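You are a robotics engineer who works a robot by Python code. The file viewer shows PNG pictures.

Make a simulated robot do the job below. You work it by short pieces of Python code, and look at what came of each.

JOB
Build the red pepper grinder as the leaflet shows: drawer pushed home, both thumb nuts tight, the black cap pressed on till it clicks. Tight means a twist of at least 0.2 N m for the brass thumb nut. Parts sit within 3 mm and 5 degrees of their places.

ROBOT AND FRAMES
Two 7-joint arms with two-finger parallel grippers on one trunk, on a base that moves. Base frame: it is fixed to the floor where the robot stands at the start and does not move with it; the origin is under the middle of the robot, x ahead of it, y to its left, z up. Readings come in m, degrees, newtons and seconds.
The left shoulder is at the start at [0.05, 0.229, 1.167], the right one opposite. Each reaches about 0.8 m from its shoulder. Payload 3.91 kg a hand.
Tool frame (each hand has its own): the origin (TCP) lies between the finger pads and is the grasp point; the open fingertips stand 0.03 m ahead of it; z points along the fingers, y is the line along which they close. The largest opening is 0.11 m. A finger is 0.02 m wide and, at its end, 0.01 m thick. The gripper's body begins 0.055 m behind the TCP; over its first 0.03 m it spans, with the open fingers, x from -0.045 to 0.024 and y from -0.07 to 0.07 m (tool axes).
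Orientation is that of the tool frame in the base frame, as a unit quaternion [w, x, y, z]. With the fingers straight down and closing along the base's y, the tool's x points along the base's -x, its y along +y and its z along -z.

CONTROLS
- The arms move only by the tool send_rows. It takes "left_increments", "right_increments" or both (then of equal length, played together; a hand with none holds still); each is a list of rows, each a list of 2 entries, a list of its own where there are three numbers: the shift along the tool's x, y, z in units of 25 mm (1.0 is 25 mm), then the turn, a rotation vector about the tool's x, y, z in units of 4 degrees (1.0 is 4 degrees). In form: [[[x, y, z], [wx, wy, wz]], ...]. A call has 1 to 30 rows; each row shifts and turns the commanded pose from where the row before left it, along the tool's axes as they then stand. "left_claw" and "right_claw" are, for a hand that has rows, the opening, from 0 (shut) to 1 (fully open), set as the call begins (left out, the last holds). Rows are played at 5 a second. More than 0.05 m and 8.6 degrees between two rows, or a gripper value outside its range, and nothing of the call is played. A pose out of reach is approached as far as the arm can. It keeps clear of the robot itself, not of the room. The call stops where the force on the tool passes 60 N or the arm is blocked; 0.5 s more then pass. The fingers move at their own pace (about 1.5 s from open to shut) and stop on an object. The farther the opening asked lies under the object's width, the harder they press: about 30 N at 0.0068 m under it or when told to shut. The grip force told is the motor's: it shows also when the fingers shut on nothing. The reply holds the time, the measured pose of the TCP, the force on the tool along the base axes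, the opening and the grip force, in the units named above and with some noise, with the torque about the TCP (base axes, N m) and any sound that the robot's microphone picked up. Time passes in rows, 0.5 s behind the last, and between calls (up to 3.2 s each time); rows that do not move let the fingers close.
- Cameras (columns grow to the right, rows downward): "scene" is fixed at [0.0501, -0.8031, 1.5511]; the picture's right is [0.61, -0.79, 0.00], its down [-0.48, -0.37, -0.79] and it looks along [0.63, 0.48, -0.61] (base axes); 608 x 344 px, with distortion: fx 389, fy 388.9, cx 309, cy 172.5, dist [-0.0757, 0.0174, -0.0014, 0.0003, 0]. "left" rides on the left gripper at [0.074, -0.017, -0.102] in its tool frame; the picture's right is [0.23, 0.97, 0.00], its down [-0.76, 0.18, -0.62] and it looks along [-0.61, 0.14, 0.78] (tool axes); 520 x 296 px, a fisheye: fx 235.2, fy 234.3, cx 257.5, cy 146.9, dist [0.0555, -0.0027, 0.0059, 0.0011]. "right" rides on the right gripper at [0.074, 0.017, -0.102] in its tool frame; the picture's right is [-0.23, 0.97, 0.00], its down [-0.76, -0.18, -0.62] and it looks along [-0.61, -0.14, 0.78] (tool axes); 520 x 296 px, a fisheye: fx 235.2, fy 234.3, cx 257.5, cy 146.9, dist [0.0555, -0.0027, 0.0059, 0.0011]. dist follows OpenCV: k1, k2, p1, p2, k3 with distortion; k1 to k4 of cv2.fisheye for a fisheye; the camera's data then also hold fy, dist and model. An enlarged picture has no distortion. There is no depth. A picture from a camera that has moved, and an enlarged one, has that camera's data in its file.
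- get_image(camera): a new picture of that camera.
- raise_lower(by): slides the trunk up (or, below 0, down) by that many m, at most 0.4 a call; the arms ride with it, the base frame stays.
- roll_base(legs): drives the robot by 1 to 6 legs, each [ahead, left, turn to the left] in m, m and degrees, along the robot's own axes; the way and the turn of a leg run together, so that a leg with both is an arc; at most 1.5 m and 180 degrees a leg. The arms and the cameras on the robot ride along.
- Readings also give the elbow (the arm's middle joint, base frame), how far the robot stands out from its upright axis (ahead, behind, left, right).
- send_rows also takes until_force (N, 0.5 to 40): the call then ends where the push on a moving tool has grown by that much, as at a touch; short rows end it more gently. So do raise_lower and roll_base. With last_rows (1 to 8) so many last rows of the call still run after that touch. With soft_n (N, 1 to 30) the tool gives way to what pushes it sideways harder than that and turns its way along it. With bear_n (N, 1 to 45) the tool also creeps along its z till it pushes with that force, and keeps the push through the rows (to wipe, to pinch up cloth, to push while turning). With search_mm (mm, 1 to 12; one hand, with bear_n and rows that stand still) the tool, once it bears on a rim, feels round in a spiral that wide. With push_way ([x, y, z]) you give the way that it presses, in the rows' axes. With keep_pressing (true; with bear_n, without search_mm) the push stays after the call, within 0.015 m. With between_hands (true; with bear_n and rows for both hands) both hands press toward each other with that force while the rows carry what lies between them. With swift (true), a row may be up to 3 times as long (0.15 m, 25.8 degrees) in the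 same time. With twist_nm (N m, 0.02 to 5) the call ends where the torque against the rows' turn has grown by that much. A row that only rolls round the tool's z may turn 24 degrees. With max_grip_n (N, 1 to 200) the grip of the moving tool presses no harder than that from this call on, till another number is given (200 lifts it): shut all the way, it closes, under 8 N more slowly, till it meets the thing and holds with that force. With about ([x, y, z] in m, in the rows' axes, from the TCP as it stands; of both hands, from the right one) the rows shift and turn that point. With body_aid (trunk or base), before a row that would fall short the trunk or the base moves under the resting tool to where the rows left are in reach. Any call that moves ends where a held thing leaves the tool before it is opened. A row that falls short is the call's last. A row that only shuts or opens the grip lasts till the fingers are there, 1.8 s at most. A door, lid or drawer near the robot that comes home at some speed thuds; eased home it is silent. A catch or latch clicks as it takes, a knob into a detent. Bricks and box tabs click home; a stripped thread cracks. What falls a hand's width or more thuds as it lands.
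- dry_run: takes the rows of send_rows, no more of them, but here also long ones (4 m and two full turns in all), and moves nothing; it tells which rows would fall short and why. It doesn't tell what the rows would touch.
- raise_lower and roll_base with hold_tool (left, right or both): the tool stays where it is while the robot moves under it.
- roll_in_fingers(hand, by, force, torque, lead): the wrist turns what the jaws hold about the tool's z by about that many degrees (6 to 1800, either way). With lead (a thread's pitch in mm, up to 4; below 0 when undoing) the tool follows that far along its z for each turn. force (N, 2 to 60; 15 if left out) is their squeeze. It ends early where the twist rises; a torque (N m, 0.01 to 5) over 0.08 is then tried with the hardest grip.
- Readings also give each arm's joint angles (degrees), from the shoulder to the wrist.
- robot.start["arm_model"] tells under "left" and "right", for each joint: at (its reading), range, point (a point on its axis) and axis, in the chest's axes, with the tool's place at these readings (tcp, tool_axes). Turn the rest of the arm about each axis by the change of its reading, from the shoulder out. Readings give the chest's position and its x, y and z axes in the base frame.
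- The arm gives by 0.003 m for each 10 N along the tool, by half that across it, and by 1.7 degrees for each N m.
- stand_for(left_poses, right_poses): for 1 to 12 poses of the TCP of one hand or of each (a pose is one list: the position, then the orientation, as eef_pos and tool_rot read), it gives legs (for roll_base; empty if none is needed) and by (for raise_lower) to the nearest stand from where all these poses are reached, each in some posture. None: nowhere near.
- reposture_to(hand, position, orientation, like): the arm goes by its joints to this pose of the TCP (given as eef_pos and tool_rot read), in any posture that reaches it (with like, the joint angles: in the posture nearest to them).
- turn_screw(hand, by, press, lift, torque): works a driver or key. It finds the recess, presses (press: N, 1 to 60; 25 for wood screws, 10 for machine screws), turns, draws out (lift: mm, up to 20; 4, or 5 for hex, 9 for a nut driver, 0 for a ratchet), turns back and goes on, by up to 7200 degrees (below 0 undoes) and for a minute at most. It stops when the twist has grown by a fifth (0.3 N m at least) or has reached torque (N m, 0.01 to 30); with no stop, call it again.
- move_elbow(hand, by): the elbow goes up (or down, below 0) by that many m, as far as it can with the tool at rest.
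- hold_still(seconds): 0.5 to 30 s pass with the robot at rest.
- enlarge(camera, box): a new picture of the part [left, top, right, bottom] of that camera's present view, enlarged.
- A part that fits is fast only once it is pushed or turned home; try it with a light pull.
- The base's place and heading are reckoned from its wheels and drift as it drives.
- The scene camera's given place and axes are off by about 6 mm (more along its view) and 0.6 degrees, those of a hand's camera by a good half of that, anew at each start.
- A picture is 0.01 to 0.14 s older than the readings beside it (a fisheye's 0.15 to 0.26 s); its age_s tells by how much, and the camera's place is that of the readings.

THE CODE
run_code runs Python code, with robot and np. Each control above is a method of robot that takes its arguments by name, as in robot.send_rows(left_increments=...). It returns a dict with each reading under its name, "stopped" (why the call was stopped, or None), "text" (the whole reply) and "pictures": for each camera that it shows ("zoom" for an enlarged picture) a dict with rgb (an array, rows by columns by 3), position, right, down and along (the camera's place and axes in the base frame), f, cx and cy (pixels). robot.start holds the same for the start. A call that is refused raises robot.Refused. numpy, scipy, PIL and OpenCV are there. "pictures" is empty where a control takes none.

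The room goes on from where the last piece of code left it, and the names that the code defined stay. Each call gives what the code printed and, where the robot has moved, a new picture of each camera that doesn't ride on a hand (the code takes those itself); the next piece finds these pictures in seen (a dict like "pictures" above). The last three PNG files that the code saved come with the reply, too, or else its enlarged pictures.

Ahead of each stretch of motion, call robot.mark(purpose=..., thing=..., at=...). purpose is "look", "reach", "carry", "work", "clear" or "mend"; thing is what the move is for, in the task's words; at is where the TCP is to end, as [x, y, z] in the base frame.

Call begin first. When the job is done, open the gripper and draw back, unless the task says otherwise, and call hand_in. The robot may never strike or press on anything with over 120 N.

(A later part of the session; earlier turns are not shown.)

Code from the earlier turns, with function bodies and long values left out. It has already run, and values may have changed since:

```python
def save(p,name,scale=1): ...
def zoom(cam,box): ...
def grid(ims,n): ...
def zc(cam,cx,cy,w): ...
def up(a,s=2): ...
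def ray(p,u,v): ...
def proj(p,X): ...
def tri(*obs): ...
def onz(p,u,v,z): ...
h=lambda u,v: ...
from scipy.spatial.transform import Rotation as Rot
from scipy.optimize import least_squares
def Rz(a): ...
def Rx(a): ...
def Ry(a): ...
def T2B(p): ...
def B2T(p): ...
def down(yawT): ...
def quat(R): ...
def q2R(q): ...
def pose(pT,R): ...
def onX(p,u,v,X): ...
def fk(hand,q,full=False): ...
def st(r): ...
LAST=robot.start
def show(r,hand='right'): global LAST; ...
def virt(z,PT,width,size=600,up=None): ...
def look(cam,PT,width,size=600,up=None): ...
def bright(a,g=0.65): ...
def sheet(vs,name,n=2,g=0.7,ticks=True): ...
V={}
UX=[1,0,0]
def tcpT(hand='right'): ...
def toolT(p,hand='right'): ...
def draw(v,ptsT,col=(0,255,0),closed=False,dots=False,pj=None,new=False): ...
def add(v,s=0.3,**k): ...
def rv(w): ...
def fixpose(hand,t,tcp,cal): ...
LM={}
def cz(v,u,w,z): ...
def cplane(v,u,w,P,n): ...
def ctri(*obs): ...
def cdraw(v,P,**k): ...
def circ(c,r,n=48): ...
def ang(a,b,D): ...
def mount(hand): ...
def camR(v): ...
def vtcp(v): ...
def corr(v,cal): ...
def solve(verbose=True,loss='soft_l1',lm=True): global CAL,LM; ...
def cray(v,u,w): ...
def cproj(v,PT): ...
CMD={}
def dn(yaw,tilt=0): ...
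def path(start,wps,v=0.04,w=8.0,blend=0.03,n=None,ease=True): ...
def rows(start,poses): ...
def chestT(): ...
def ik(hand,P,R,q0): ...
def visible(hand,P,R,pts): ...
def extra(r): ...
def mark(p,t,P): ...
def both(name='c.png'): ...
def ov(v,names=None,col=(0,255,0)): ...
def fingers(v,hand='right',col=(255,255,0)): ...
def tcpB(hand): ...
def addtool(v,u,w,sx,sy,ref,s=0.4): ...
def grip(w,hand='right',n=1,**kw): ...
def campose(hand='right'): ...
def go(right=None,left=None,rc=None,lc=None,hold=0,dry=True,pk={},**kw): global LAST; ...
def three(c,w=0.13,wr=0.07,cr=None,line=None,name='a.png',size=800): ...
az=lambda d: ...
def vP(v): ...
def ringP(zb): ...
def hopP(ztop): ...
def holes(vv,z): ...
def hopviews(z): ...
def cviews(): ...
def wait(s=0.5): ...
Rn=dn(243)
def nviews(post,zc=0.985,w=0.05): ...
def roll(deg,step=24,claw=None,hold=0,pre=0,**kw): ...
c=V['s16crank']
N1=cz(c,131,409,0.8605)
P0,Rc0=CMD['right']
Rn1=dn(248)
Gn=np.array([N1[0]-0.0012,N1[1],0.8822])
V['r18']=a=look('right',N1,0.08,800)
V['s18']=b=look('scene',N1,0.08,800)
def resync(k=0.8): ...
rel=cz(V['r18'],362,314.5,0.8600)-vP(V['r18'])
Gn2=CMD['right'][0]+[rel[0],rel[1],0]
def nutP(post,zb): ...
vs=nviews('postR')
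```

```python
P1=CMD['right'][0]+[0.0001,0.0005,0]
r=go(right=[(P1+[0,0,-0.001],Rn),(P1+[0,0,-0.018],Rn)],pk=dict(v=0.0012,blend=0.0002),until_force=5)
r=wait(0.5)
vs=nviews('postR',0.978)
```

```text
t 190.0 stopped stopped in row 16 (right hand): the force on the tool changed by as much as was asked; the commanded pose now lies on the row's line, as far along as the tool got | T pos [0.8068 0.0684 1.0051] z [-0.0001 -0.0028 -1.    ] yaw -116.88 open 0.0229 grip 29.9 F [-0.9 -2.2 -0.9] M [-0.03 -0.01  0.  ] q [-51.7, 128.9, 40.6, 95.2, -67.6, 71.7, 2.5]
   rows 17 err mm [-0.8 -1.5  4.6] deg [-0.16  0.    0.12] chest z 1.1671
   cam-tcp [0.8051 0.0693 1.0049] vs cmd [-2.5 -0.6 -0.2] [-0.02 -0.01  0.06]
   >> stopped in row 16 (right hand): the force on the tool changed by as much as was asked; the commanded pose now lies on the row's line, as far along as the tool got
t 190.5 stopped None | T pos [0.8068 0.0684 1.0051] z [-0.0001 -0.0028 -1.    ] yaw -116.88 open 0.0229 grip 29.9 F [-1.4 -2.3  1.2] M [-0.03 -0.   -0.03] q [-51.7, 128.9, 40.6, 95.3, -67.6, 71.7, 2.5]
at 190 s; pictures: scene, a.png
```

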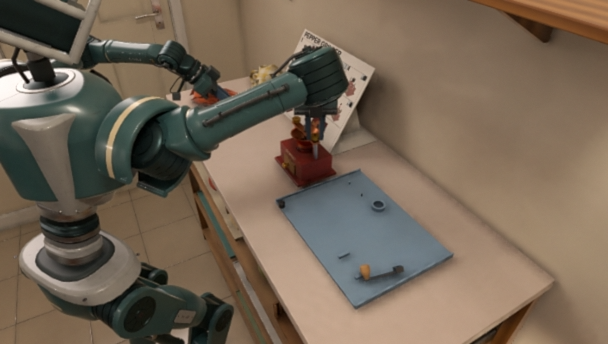

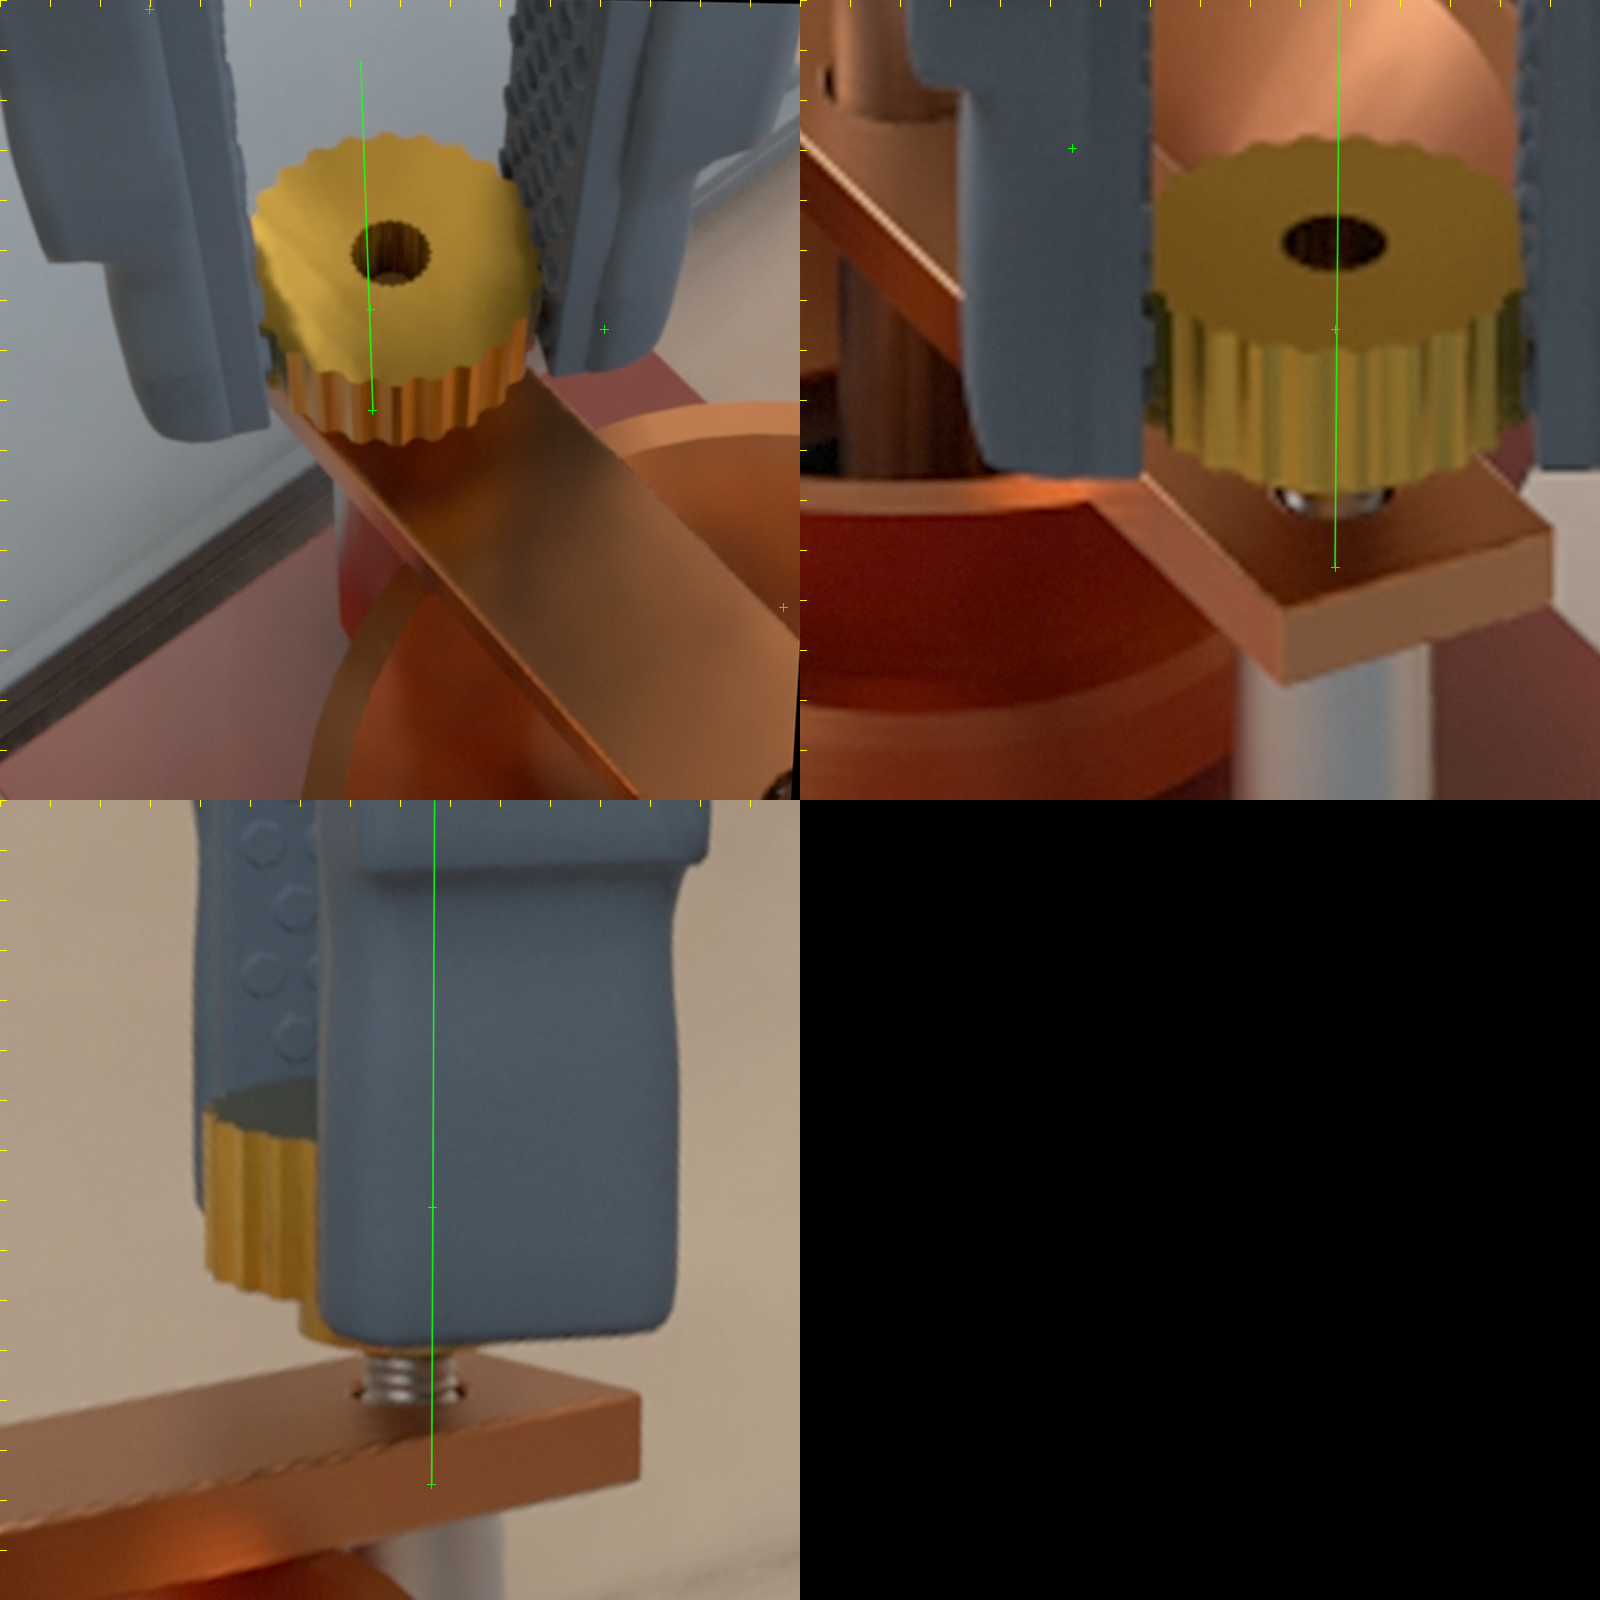

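```python
mark('work','thumb nut',CMD['right'][0]+[0,0,-0.003])
r=go(right=[(CMD['right'][0]+[-0.0003,-0.0005,-0.0005],Rn)],max_grip_n=20)
r=roll(150,twist_nm=0.15)
for k in range(6):
    if r['stopped']: break
    r=roll(-300,claw=0.033,pre=1)
    if k<3: r=go(right=[(CMD['right'][0]+[0,0,-0.0007],CMD['right'][1])],rc=0,hold=3)
    else: r=grip(0)
    r=roll(300,twist_nm=0.15,step=24 if k<4 else 12)
r=wait(0.5)
vs=nviews('postR',0.975)
sheet(vs+[ov(look('scene',[0.80,0.07,0.89],0.16,800))],'a.png')
```

```text
t 190.9 stopped None | T pos [0.8068 0.0684 1.0051] z [-0.0001 -0.0028 -1.    ] yaw -116.88 open 0.023 grip 18.2 F [-0.5 -2.1 -0.1] M [ 0.   -0.01 -0.02] q [-51.7, 128.9, 40.6, 95.2, -67.6, 71.7, 2.5]
   rows 1 err mm [-0.5 -1.   0.5] deg [-0.16  0.    0.12] chest z 1.1671
   cam-tcp [0.8051 0.0693 1.005 ] vs cmd [-2.2 -0.1  0.4] [-0.05  0.02  0.06]
t 192.8 stopped None | T pos [0.8074 0.0707 1.0056] z [ 0.0004  0.0045 -1.    ] yaw 92.98 open 0.0231 grip 18.9 F [-0.1  2.7 -1.2] M [ 0.12 -0.07  0.02] q [-43.0, 138.7, 23.4, 95.2, -54.5, 60.9, 146.5]
t 196.2 stopped None | T pos [0.8069 0.0685 1.0037] z [-0.0011  0.0062 -1.    ] yaw 33.24 open 0.0331 grip 0.0 F [-0.4  0.5 -0.2] M [-0.04 -0.02 -0.04] q [-53.2, 127.5, 43.1, 95.4, -69.1, 72.7, -147.2]
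t 197.8 stopped None | T pos [0.8056 0.0691 1.0028] z [ 0.0053  0.0029 -1.    ] yaw 33.36 open 0.0239 grip 17.8 F [-0.3  0.3  0.2] M [-0.01  0.03  0.  ] q [-53.1, 127.6, 42.9, 95.8, -69.5, 72.4, -146.8]
   rows 1 err mm [-1.6 -0.3 -1.1] deg [ 0.16 -0.3   0.36] chest z 1.1663
   cam-tcp [0.8061 0.0691 1.003 ] vs cmd [-1.2 -0.3 -0.9] [ 0.07 -0.23  0.2 ]
t 200.9 stopped None | T pos [0.8067 0.0698 1.0017] z [ 0.  0. -1.] yaw 92.82 open 0.0234 grip 15.1 F [0.1 2.9 0.9] M [-0.    0.03  0.05] q [-43.6, 137.8, 24.6, 95.3, -55.9, 61.7, 147.3]
t 204.4 stopped None | T pos [0.8071 0.0691 1.0052] z [-0.0001  0.0045 -1.    ] yaw 33.36 open 0.0334 grip 0.0 F [-0.7  0.3 -0.2] M [ 0.02  0.01 -0.01] q [-53.1, 127.6, 43.1, 95.5, -69.1, 72.7, -147.2]
t 205.9 stopped None | T pos [0.8054 0.0689 1.0033] z [ 0.  0. -1.] yaw 33.36 open 0.0241 grip 17.7 F [-2.5  1.1  0.3] M [-0.01  0.01 -0.01] q [-53.2, 127.7, 42.9, 95.5, -69.3, 72.5, -147.0]
   rows 1 err mm [-1.9 -0.5  0.1] deg [0.   0.   0.36] chest z 1.1672
   cam-tcp [0.8065 0.0692 1.0025] vs cmd [-0.7 -0.2 -0.7] [ 0.01 -0.02  0.36]
t 209.0 stopped None | T pos [0.8058 0.0714 1.0015] z [ 0.0021  0.0034 -1.    ] yaw 92.82 open 0.0232 grip 17.4 F [1.  3.  0.2] M [0.05 0.04 0.03] q [-44.4, 136.7, 26.0, 95.5, -57.5, 62.2, 148.3]
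t 212.5 stopped None | T pos [0.8064 0.0685 1.0032] z [ 0.0008  0.0027 -1.    ] yaw 33.36 open 0.0331 grip 0.1 F [-0.4  0.1 -0.1] M [ 0.01 -0.01 -0.01] q [-53.6, 127.4, 43.6, 95.5, -69.7, 72.8, -146.9]
t 213.8 stopped None | T pos [0.8063 0.0686 1.0032] z [ 0.0008  0.0027 -1.    ] yaw 33.47 open 0.0241 grip 18.0 F [ 0.6  0.6 -0.6] M [ 0.01 -0.01  0.04] q [-53.7, 127.4, 43.6, 95.5, -69.6, 72.8, -146.9]
   rows 1 err mm [-1.  -0.8  0.7] deg [ 0.16 -0.05  0.47] chest z 1.1671
   cam-tcp [0.806  0.0683 1.0026] vs cmd [-1.3 -1.1  0.1] [0.18 0.02 0.35]
t 216.9 stopped None | T pos [0.807  0.0687 1.0011] z [ 0.0004  0.0045 -1.    ] yaw 93.24 open 0.024 grip 16.8 F [ 1.  -0.5  0.8] M [-0.01 -0.02  0.  ] q [-43.3, 138.4, 23.5, 95.4, -55.1, 60.7, 146.4]
t 220.5 stopped None | T pos [0.8068 0.0695 1.0018] z [-0.0002  0.0045 -1.    ] yaw 33.47 open 0.0331 grip 0.1 F [ 0.   0.2 -0.1] M [ 0.   -0.01 -0.02] q [-53.9, 127.5, 43.5, 95.5, -69.5, 72.5, -147.1]
t 221.3 stopped None | T pos [0.8069 0.069  1.0017] z [ 0.0008  0.0027 -1.    ] yaw 33.12 open 0.0239 grip 17.6 F [-0.4 -0.3  0.3] M [ 0.02 -0.    0.02] q [-53.8, 127.5, 43.4, 95.5, -69.5, 72.5, -146.7]
t 225.2 stopped None | T pos [0.8071 0.0684 1.0012] z [-0.0038 -0.0024 -1.    ] yaw 93.08 open 0.0239 grip 17.7 F [-0.3  0.4 -3.6] M [0.01 0.03 0.03] q [-43.8, 137.9, 24.3, 95.2, -55.6, 61.5, 146.8]
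t 229.1 stopped None | T pos [0.8059 0.0692 1.0037] z [ 0.0018  0.001  -1.    ] yaw 33.47 open 0.0331 grip 0.1 F [-0.1  0.1  0.5] M [ 0.02  0.04 -0.01] q [-53.3, 127.7, 43.1, 95.5, -69.3, 72.7, -147.0]
t 230.6 stopped None | T pos [0.8058 0.0693 1.0037] z [ 0.0027 -0.0008 -1.    ] yaw 33.58 open 0.023 grip 17.3 F [ 0.1 -0.6  4.7] M [-0.02  0.07 -0.01] q [-53.3, 127.7, 43.0, 95.5, -69.3, 72.7, -147.1]
t 233.4 stopped stopped in row 12 (right hand): the torque grew by the amount asked; the commanded pose is now the measured one | T pos [0.8076 0.0705 1.0038] z [ 0.0023  0.0033 -1.    ] yaw -94.14 open 0.023 grip 18.0 F [ 1.1 -0.3  0.1] M [ 0.07 -0.   -0.12] q [-44.9, 135.9, 27.4, 95.3, -58.5, 63.3, -24.3]
   >> stopped in row 12 (right hand): the torque grew by the amount asked; the commanded pose is now the measured one
t 233.9 stopped None | T pos [0.8076 0.0705 1.0038] z [ 0.0023  0.0033 -1.    ] yaw -94.04 open 0.023 grip 17.6 F [ 0.6 -0.3 -0.1] M [ 0.02  0.01 -0.08] q [-44.9, 135.9, 27.4, 95.3, -58.5, 63.3, -24.4]
at 234 s; pictures: scene, a.png
```

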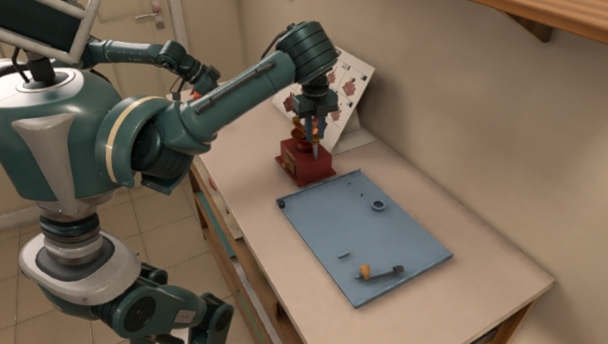

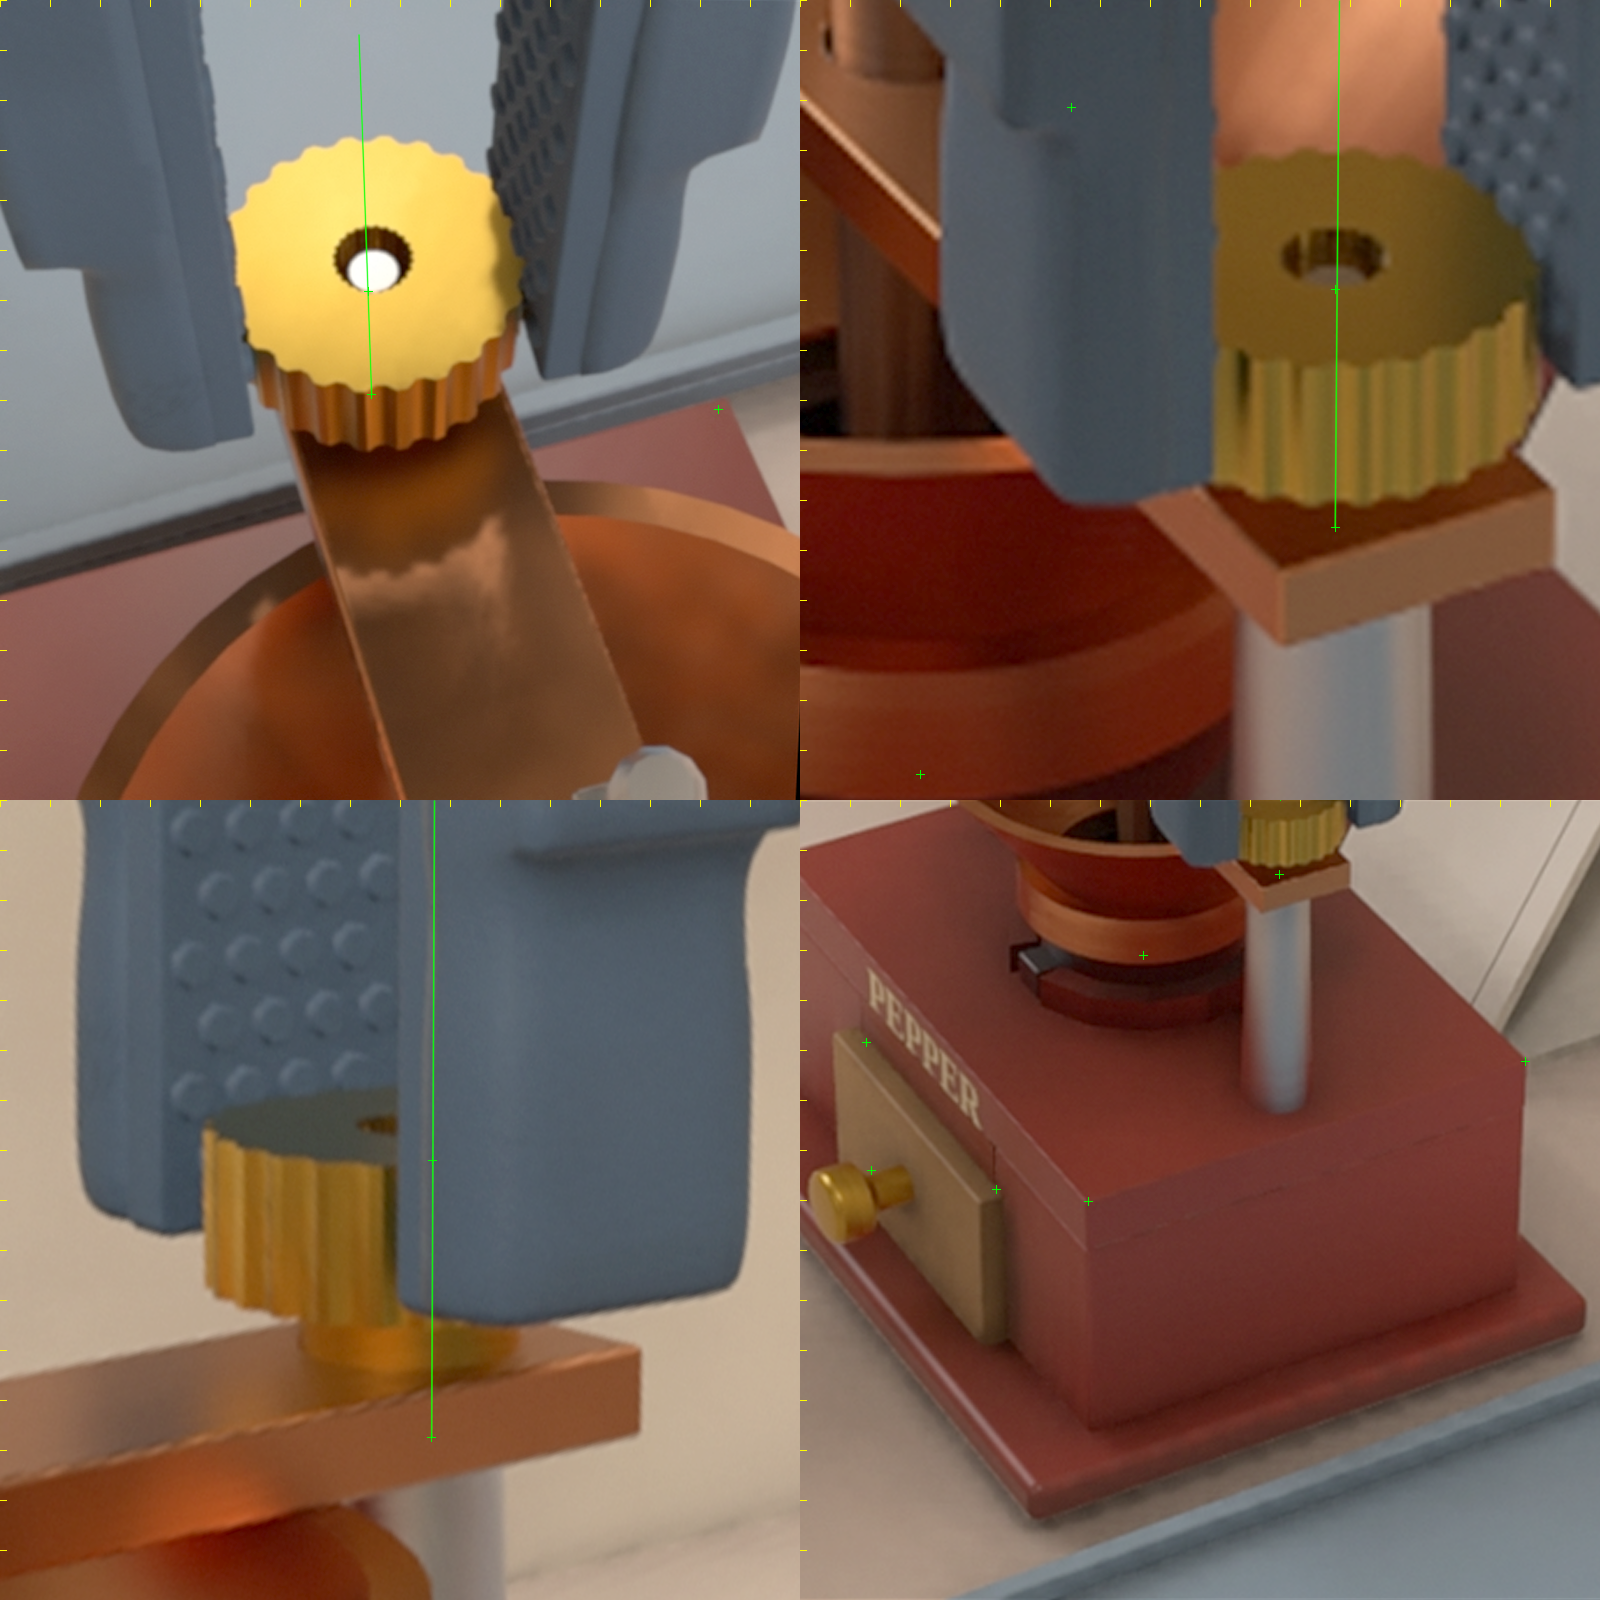

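```python
CMD['right']=tcpT()
for k in range(8):
    r=roll(1.5,hold=1,max_grip_n=200)
    if B2T(r['right_ft_torque'])[2]>=0.3: break
vs=nviews('postR',0.975)
# crank pose
a,b=V['s17'],V['r18c']
cs=[ctri((a,893,260),(b,485,87)),ctri((a,944,265),(b,605,84)),ctri((a,836,317),(b,581,203)),ctri((a,787,311),(b,460,200)),ctri((a,972,341),(b,622,128)),ctri((a,865,395),(b,601,238)),ctri((a,410,604),(b,480,746))]
for x in cs: print(x)
C=[x[0] for x in cs]
print([np.linalg.norm(C[i]-C[j]).round(4) for i,j in ((0,1),(1,2),(2,3),(3,0),(1,4),(2,5))])
print(ctri((a,852,388),(b,578,236)))
```

```text
t 234.3 stopped None | T pos [0.8077 0.0707 1.0038] z [ 0.0023  0.0033 -1.    ] yaw -94.81 open 0.0233 grip 29.8 F [ 0.3 -1.  -0.2] M [0.01 0.   0.19] q [-44.9, 135.9, 27.3, 95.3, -58.4, 63.3, -23.8]
t 234.8 stopped None | T pos [0.8077 0.0708 1.0038] z [ 0.0024  0.0032 -1.    ] yaw -96.40 open 0.0233 grip 28.8 F [0.4 0.5 0.1] M [ 0.01 -0.02  0.2 ] q [-44.8, 136.1, 27.1, 95.3, -58.2, 63.1, -22.3]
t 235.3 stopped None | T pos [0.8077 0.0708 1.0038] z [ 0.004  0.002 -1.   ] yaw -97.58 open 0.0233 grip 29.5 F [ 0.1 -0.2  1.7] M [-0.01  0.01  0.3 ] q [-44.7, 136.3, 26.9, 95.3, -58.0, 62.9, -21.0]
t 235.8 stopped None | T pos [0.8077 0.0709 1.0038] z [ 0.0037  0.0047 -1.    ] yaw -99.43 open 0.0233 grip 29.4 F [ 0.7  0.2 -0.1] M [-0.02 -0.04  0.26] q [-44.5, 136.5, 26.6, 95.3, -57.8, 62.7, -19.4]
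t 236.3 stopped None | T pos [0.8078 0.0709 1.0038] z [ 0.0037  0.0047 -1.    ] yaw -100.71 open 0.0233 grip 29.5 F [ 0.9 -0.4 -0.9] M [0.03 0.   0.32] q [-44.5, 136.7, 26.4, 95.3, -57.6, 62.6, -18.2]
(array([ 0.8119, -0.3201,  0.8571]), [0.33, 0.33])
(array([ 0.8087, -0.3326,  0.8694]), [0.29, 0.29])
(array([ 0.7912, -0.3287,  0.8685]), [0.25, 0.25])
(array([ 0.7944, -0.3163,  0.8563]), [0.3, 0.3])
(array([ 0.8072, -0.3405,  0.8609]), [0.33, 0.33])
(array([ 0.7899, -0.3367,  0.8598]), [0.51, 0.51])
(array([ 0.7199, -0.3184,  0.8552]), [0.45, 0.45])
[np.float64(0.0178), np.float64(0.018), np.float64(0.0177), np.float64(0.0179), np.float64(0.0117), np.float64(0.0119)]
(array([ 0.7903, -0.3338,  0.8584]), [0.52, 0.52])
at 236 s; pictures: scene, a.png
```

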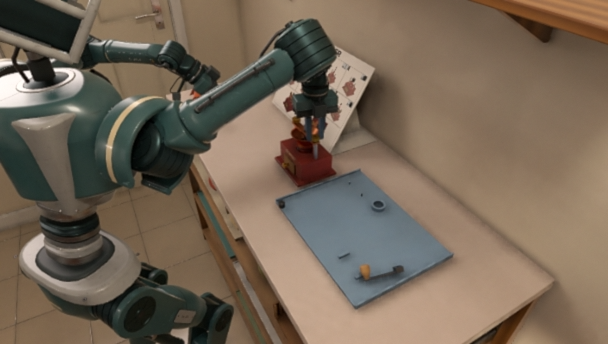

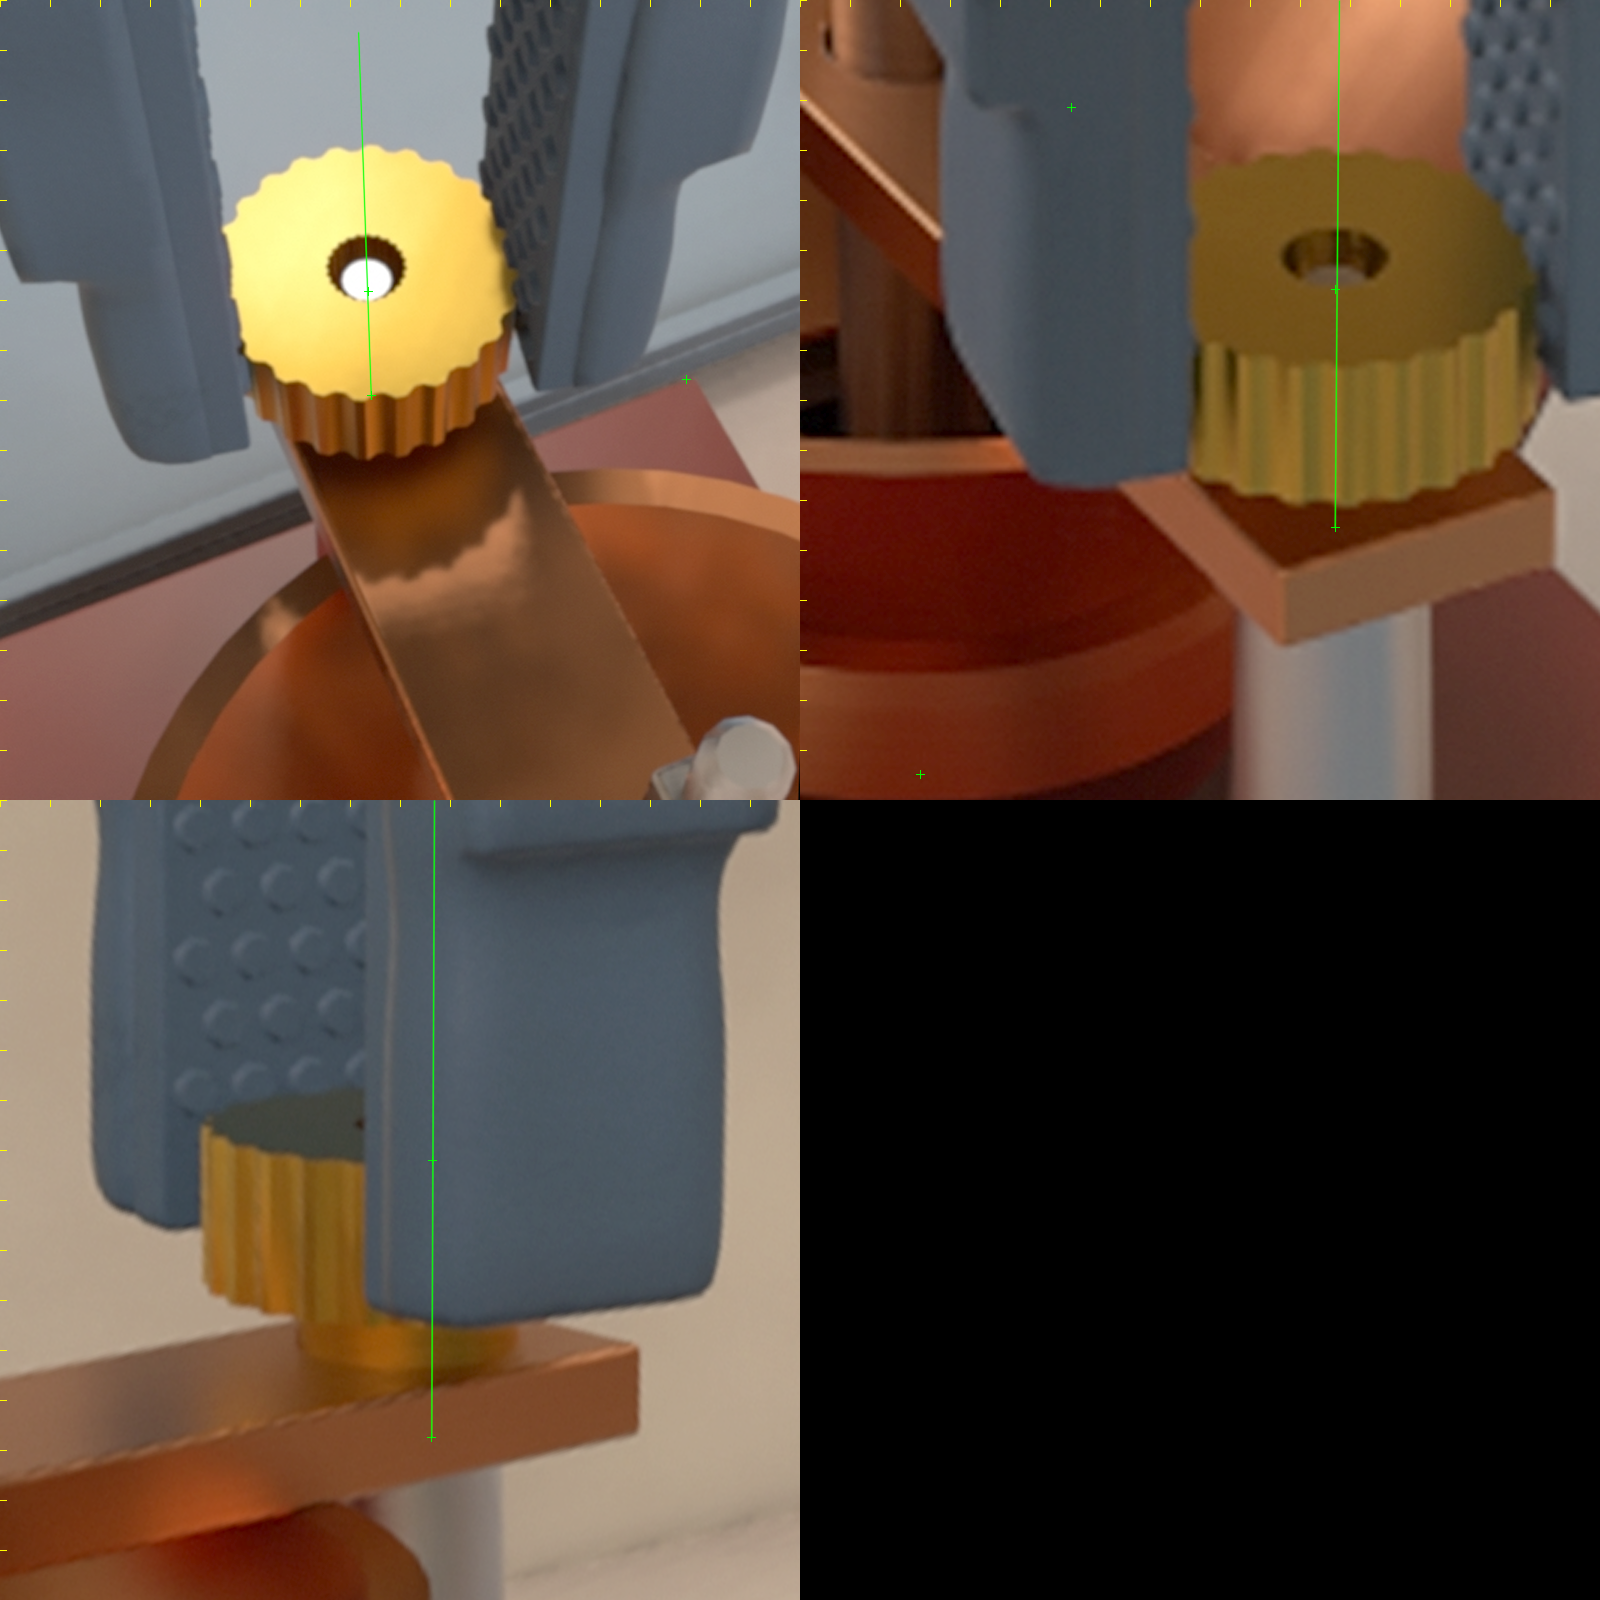

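```python
def fitpose(obs,P0,R0_):
    rs=[(np.array(m),)+cray(v,u,w) for m,v,u,w in obs]
    def f(x):
        R=rv(x[3:]*.01)@R0_;P=P0+x[:3]*.001;o=[]
        for m,oo,d in rs:
            w=P+R@m-oo;o.append((w-d*(w@d))*1000)
        return np.concatenate(o)
    s=least_squares(f,np.ones(6)*.3);print('rms',np.sqrt((s.fun**2).sum()/len(obs)).round(2))
    return P0+s.x[:3]*.001,rv(s.x[3:]*.01)@R0_
# crank frame: origin hub top centre, x along arm to knob, z up
ca=C[2]-C[1]+C[3]-C[0];ca/=np.linalg.norm(ca);cn=C[1]-C[4]+C[2]-C[5];cn-=ca*(cn@ca);cn/=np.linalg.norm(cn);CR=np.stack([ca,np.cross(cn,ca),cn],1);CP=np.mean(C[:4],0)
print([(CR.T@(x-CP)*1000).round(1) for x in C])
M=[(-.009,-.009,0),(-.009,.009,0),(.009,.009,0),(.009,-.009,0),(-.009,.009,-.012),(.009,.009,-.012)]
pa=[(893,260),(944,265),(836,317),(787,311),(972,341),(865,395)];pb=[(485,87),(605,84),(581,203),(460,200),(622,128),(601,238)]
obs=[(m,a,*p) for m,p in zip(M,pa)]+[(m,b,*p) for m,p in zip(M,pb)]
print((CR.T@(ctri((a,852,388),(b,578,236))[0]-CP)*1000).round(1))
CP,CR=fitpose(obs+[((.0805,.006,-.0105),a,410,604),((.0805,.006,-.0105),b,480,746)],CP,CR);print(CP,CR)
def crankov(v,P,R,L=.075,new=True):
    T=lambda pts:[P+R@np.array(p) for p in pts]
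    cdraw(v,T(M[:4]),closed=True,new=new)
    cdraw(v,T([(x,y,-.012) for x,y,_ in M[:4]]),closed=True,col=(0,160,0))
    cdraw(v,T([(.009,.006,-.0065),(.0805,.006,-.0065),(.0805,-.006,-.0065),(.009,-.006,-.0065)]),closed=True)
    for hh,rr_ in ((-.0065,.005),(.012,.0105),(.022,.012),(.028,.009)): cdraw(v,T(circ([L,0,hh],rr_)),col=(255,0,255))
crankov(a,CP,CR);crankov(b,CP,CR)
sheet([a,b],'a.png')
```

```text
[array([-8.9, -8.9, -0.1]), array([-9.1,  8.9,  0.1]), array([8.9, 8.9, 0.1]), array([ 9. , -8.9, -0.1]), array([ -8.9,   8.9, -11.7]), array([  8.9,   8.8, -11.9]), array([ 81.3,   6. , -11. ])]
[  9.2   5.7 -10.9]
rms 0.48
[ 0.8014 -0.3243  0.8629] [[-0.9752 -0.1911  0.1117]
 [ 0.215  -0.6966  0.6845]
 [-0.053   0.6915  0.7204]]
at 236 s; pictures: a.png
```

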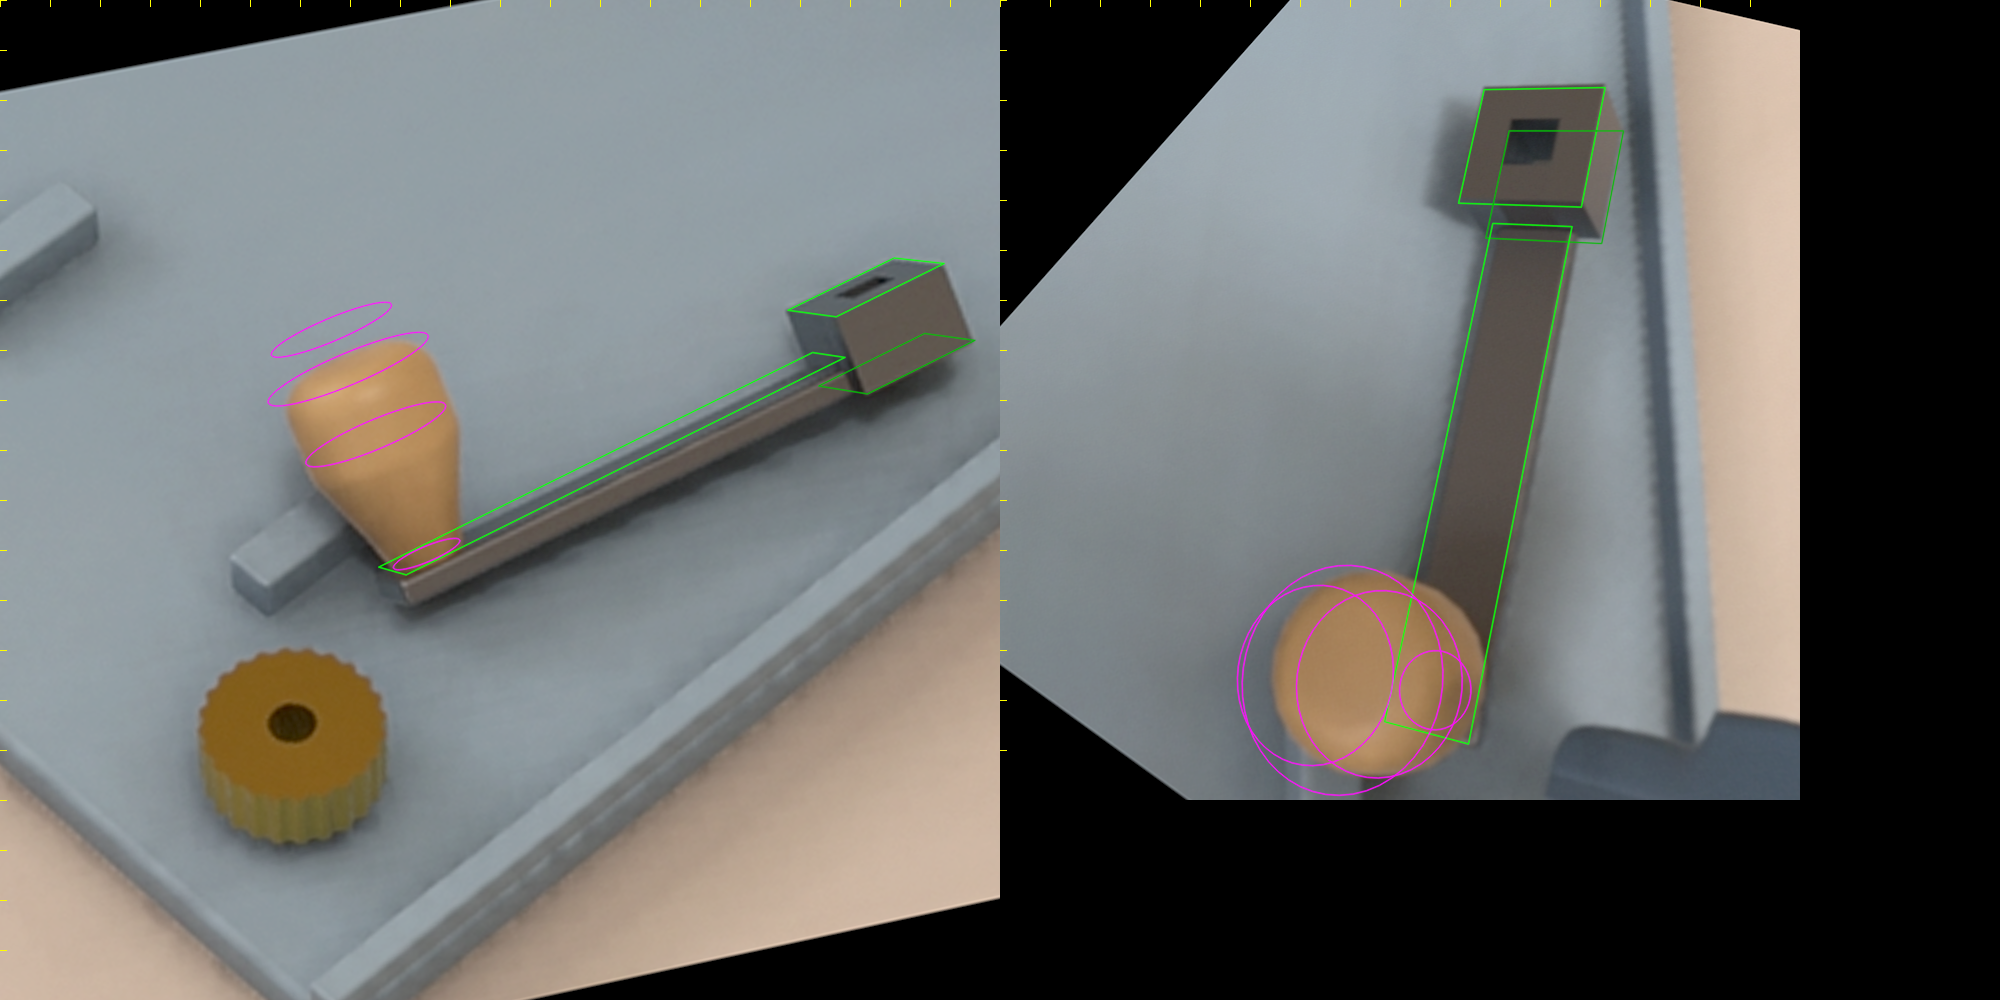

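```python
def crankov(v,P,R,L=.075,new=True):
    T=lambda pts:[P+R@np.array(p) for p in pts]
    cdraw(v,T(M[:4]),closed=True,new=new)
    cdraw(v,T([(x,y,-.012) for x,y,_ in M[:4]]),closed=True,col=(0,160,0))
    cdraw(v,T([(.009,.006,-.0077),(.081,.006,-.0077),(.081,-.006,-.0077),(.009,-.006,-.0077)]),closed=True)
    for hh,rr_ in ((.0085,.011),(.018,.011)): cdraw(v,T(circ([L,0,hh],rr_)),col=(255,0,255))
Rk=np.stack([-CR[:,1],-CR[:,0],-CR[:,2]],1);print(np.linalg.det(Rk))
Gk=CP+CR@np.array([.075,.003,.035]);cn=CR[:,2]
P0,Rc0=CMD['right']
w=[(P0+[0,0,0.055],dn(259)),([0.76,-0.16,1.02],dn(258,-32)),(Gk+0.07*cn,Rk),(Gk+0.022*cn,Rk)]
print(robot.dry_run(right_increments=rows(CMD['right'],path(CMD['right'],w+[(Gk,Rk)])))['text'])
mark('clear','thumb nut',P0+[0,0,0.055])
r=grip(0.037)
mark('reach','crank',Gk)
r=go(right=w,pk=dict(v=0.035,blend=0.025),hold=4)
print('elbow',B2T(LAST['right_elbow']))
out=[]
for cam,c_,w_ in (('right',CP+CR@[.04,0,0],0.13),('scene',CP+CR@[.045,0,0.01],0.14)):
    vv=look(cam,c_,w_,900);crankov(vv,CP,CR);fingers(vv);out.append(vv)
sheet(out,'a.png')
```

```text
0.9999999999999998
every row is in reach
t 236.9 stopped None | T pos [0.8077 0.0708 1.0037] z [ 0.0053  0.0034 -1.    ] yaw -101.22 open 0.0369 grip 0.0 F [-0.1  0.2  0.4] M [ 0.05 -0.01  0.01] q [-44.4, 136.7, 26.3, 95.3, -57.5, 62.6, -17.7]
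t 240.6 stopped None | T pos [ 0.7358 -0.2704  0.9024] z [-0.1048 -0.6815 -0.7242] yaw -102.06 open 0.0369 grip 0.1 F [0.4 0.3 0.3] M [0.   0.   0.02] q [-30.5, 118.9, -18.8, 109.8, -96.3, 75.2, -12.8]
   rows 14 err mm [1.7 0.8 0.3] deg [ 0.29 -0.19  0.38] chest z 1.1677
   cam-tcp [ 0.7359 -0.2713  0.9017] vs cmd [ 1.8 -0.1 -0.3] [ 0.39 -0.22  0.32]
elbow [ 0.6293 -0.2655  1.2823]
at 241 s; pictures: scene, a.png
```

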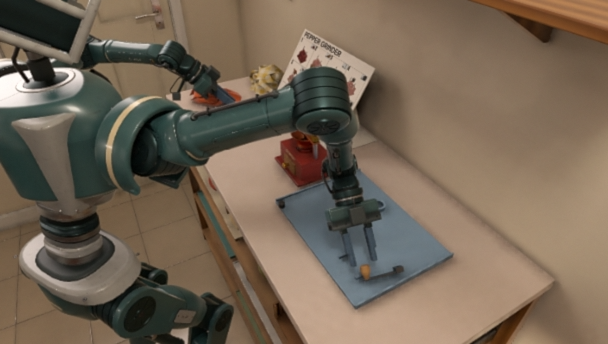

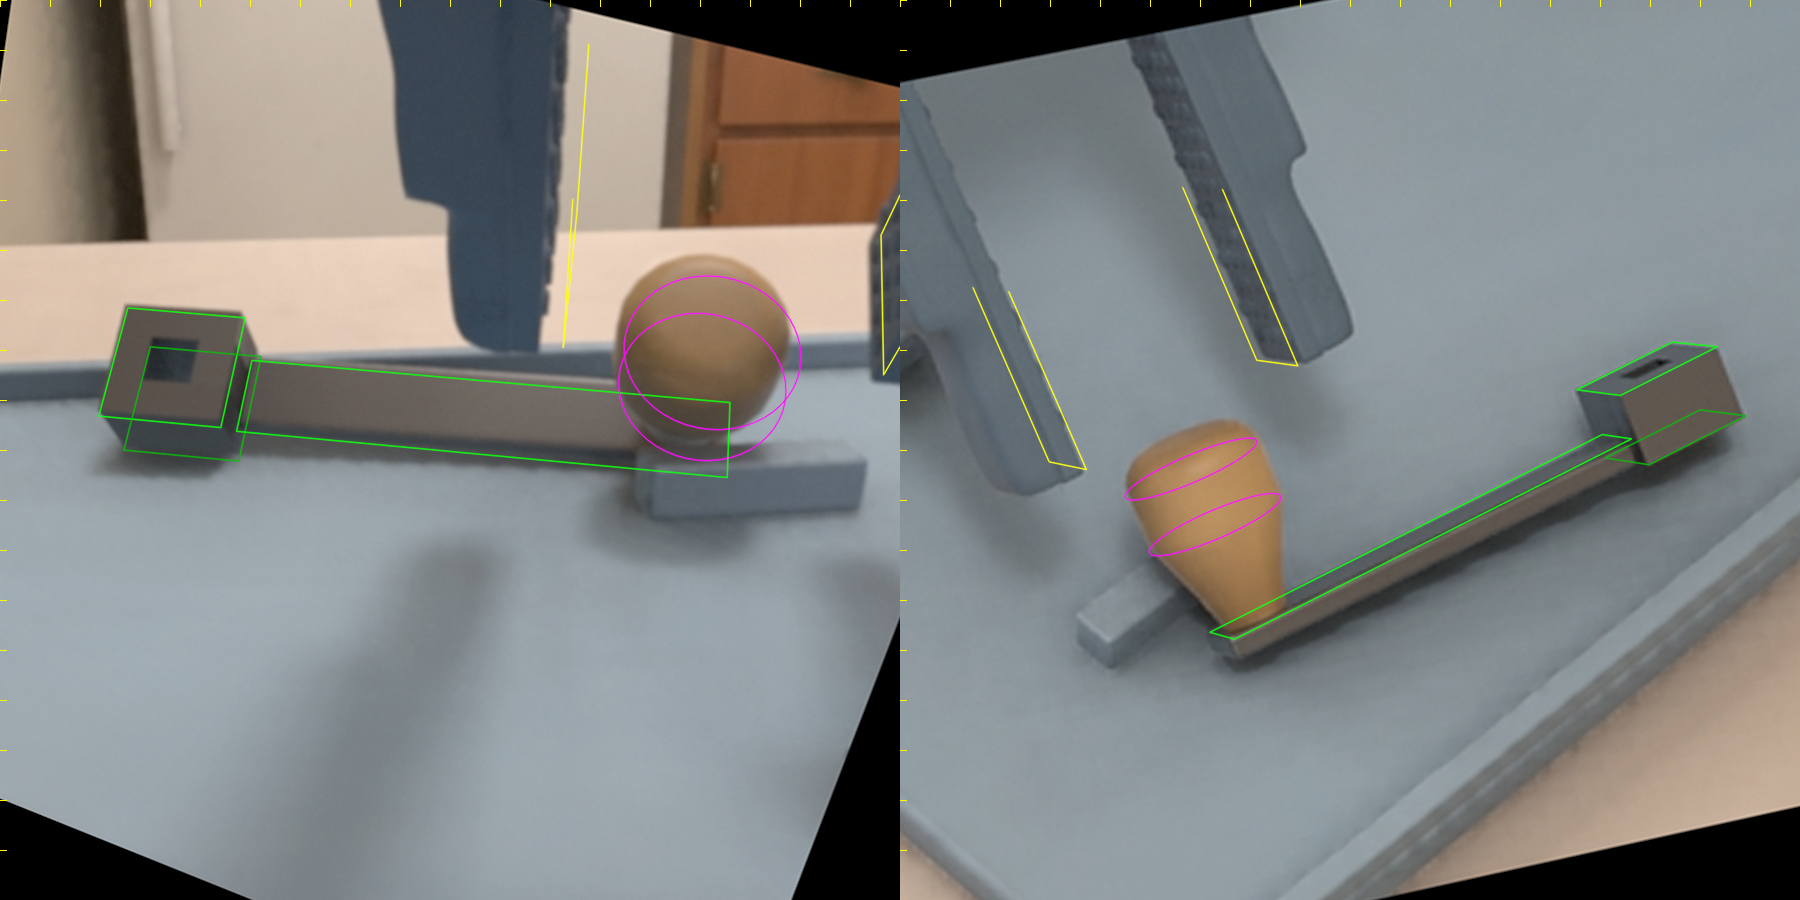

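```python
v=out[0];V['r20']=v
obs2=obs+[((.0813,.006,-.011),a,410,604),((.0813,.006,-.011),b,480,746),(M[1],v,125,304),(M[2],v,241,312),(M[0],v,99,414),((.075,0,.013),v,702,348),((.075,0,.013),b,379,673),((.075,0,.013),out[1],303,497)]
CP2,CR2=fitpose(obs2,CP,CR);print(CP2,CR2,np.degrees(Rot.from_matrix(CR.T@CR2).as_rotvec()))
CP,CR=CP2,CR2
resync(0.9)
Rk=np.stack([-CR[:,1],-CR[:,0],-CR[:,2]],1);Gk=CP+CR@np.array([.075,.002,.0345]);cn=CR[:,2]
r=go(right=[(Gk+0.015*cn,Rk),(Gk,Rk)],pk=dict(v=0.006),until_force=5)
r=grip(0,n=3)
def kviews(P,R,cams=('right','scene')):
    out=[]
    for cam in cams:
        vv=look(cam,P+R@[.04,0,0.005],0.13,800);crankov(vv,P,R);out.append(vv)
    return out
o1=kviews(CP,CR)
r=go(right=[(Gk+[0,0,0.02],Rk)],pk=dict(v=0.008),hold=3)
o2=kviews(CP+[0,0,.02],CR)
sheet(o1+o2,'a.png')
```

```text
rms 0.56
[ 0.8016 -0.3244  0.8631] [[-0.976  -0.1828  0.1182]
 [ 0.2144 -0.7139  0.6666]
 [-0.0375  0.676   0.736 ]] [-1.2614 -0.6201  0.6375]
   cam-tcp [ 0.7359 -0.2713  0.9017] vs cmd [ 1.8 -0.1 -0.3] [ 0.39 -0.22  0.32]
t 242.0 stopped None | T pos [ 0.7324 -0.2868  0.8856] z [-0.1224 -0.6705 -0.7318] yaw -102.41 open 0.0369 grip 0.0 F [ 0.6 -0.5  0.1] M [-0.03  0.01  0.01] q [-30.6, 116.8, -21.3, 108.0, -97.6, 73.0, -14.5]
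   rows 5 err mm [ 0.3 -0.  -1.5] deg [-0.31  0.3  -0.03] chest z 1.1678
   cam-tcp [ 0.7322 -0.2876  0.8862] vs cmd [ 0.1 -0.9 -0.8] [-0.3   0.15 -0.21]
t 243.1 stopped None | T pos [ 0.7323 -0.2869  0.8855] z [-0.1224 -0.6705 -0.7318] yaw -102.41 open 0.0205 grip 29.9 F [0.  0.  0.4] M [0.02 0.01 0.02] q [-30.6, 116.8, -21.3, 108.0, -97.5, 72.9, -14.5]
t 244.6 stopped None | T pos [ 0.7325 -0.2879  0.9057] z [-0.1224 -0.6705 -0.7318] yaw -102.41 open 0.0205 grip 30.0 F [ 0.2  0.6 -1.3] M [ 0.   -0.01  0.01] q [-25.9, 119.4, -24.8, 109.6, -95.4, 73.0, -16.1]
   rows 4 err mm [ 0.5 -1.2 -1.4] deg [-0.31  0.3  -0.03] chest z 1.1677
   cam-tcp [ 0.7334 -0.2873  0.9069] vs cmd [ 1.3 -0.6 -0.2] [-0.29  0.26 -0.11]
at 245 s; pictures: scene, a.png
```

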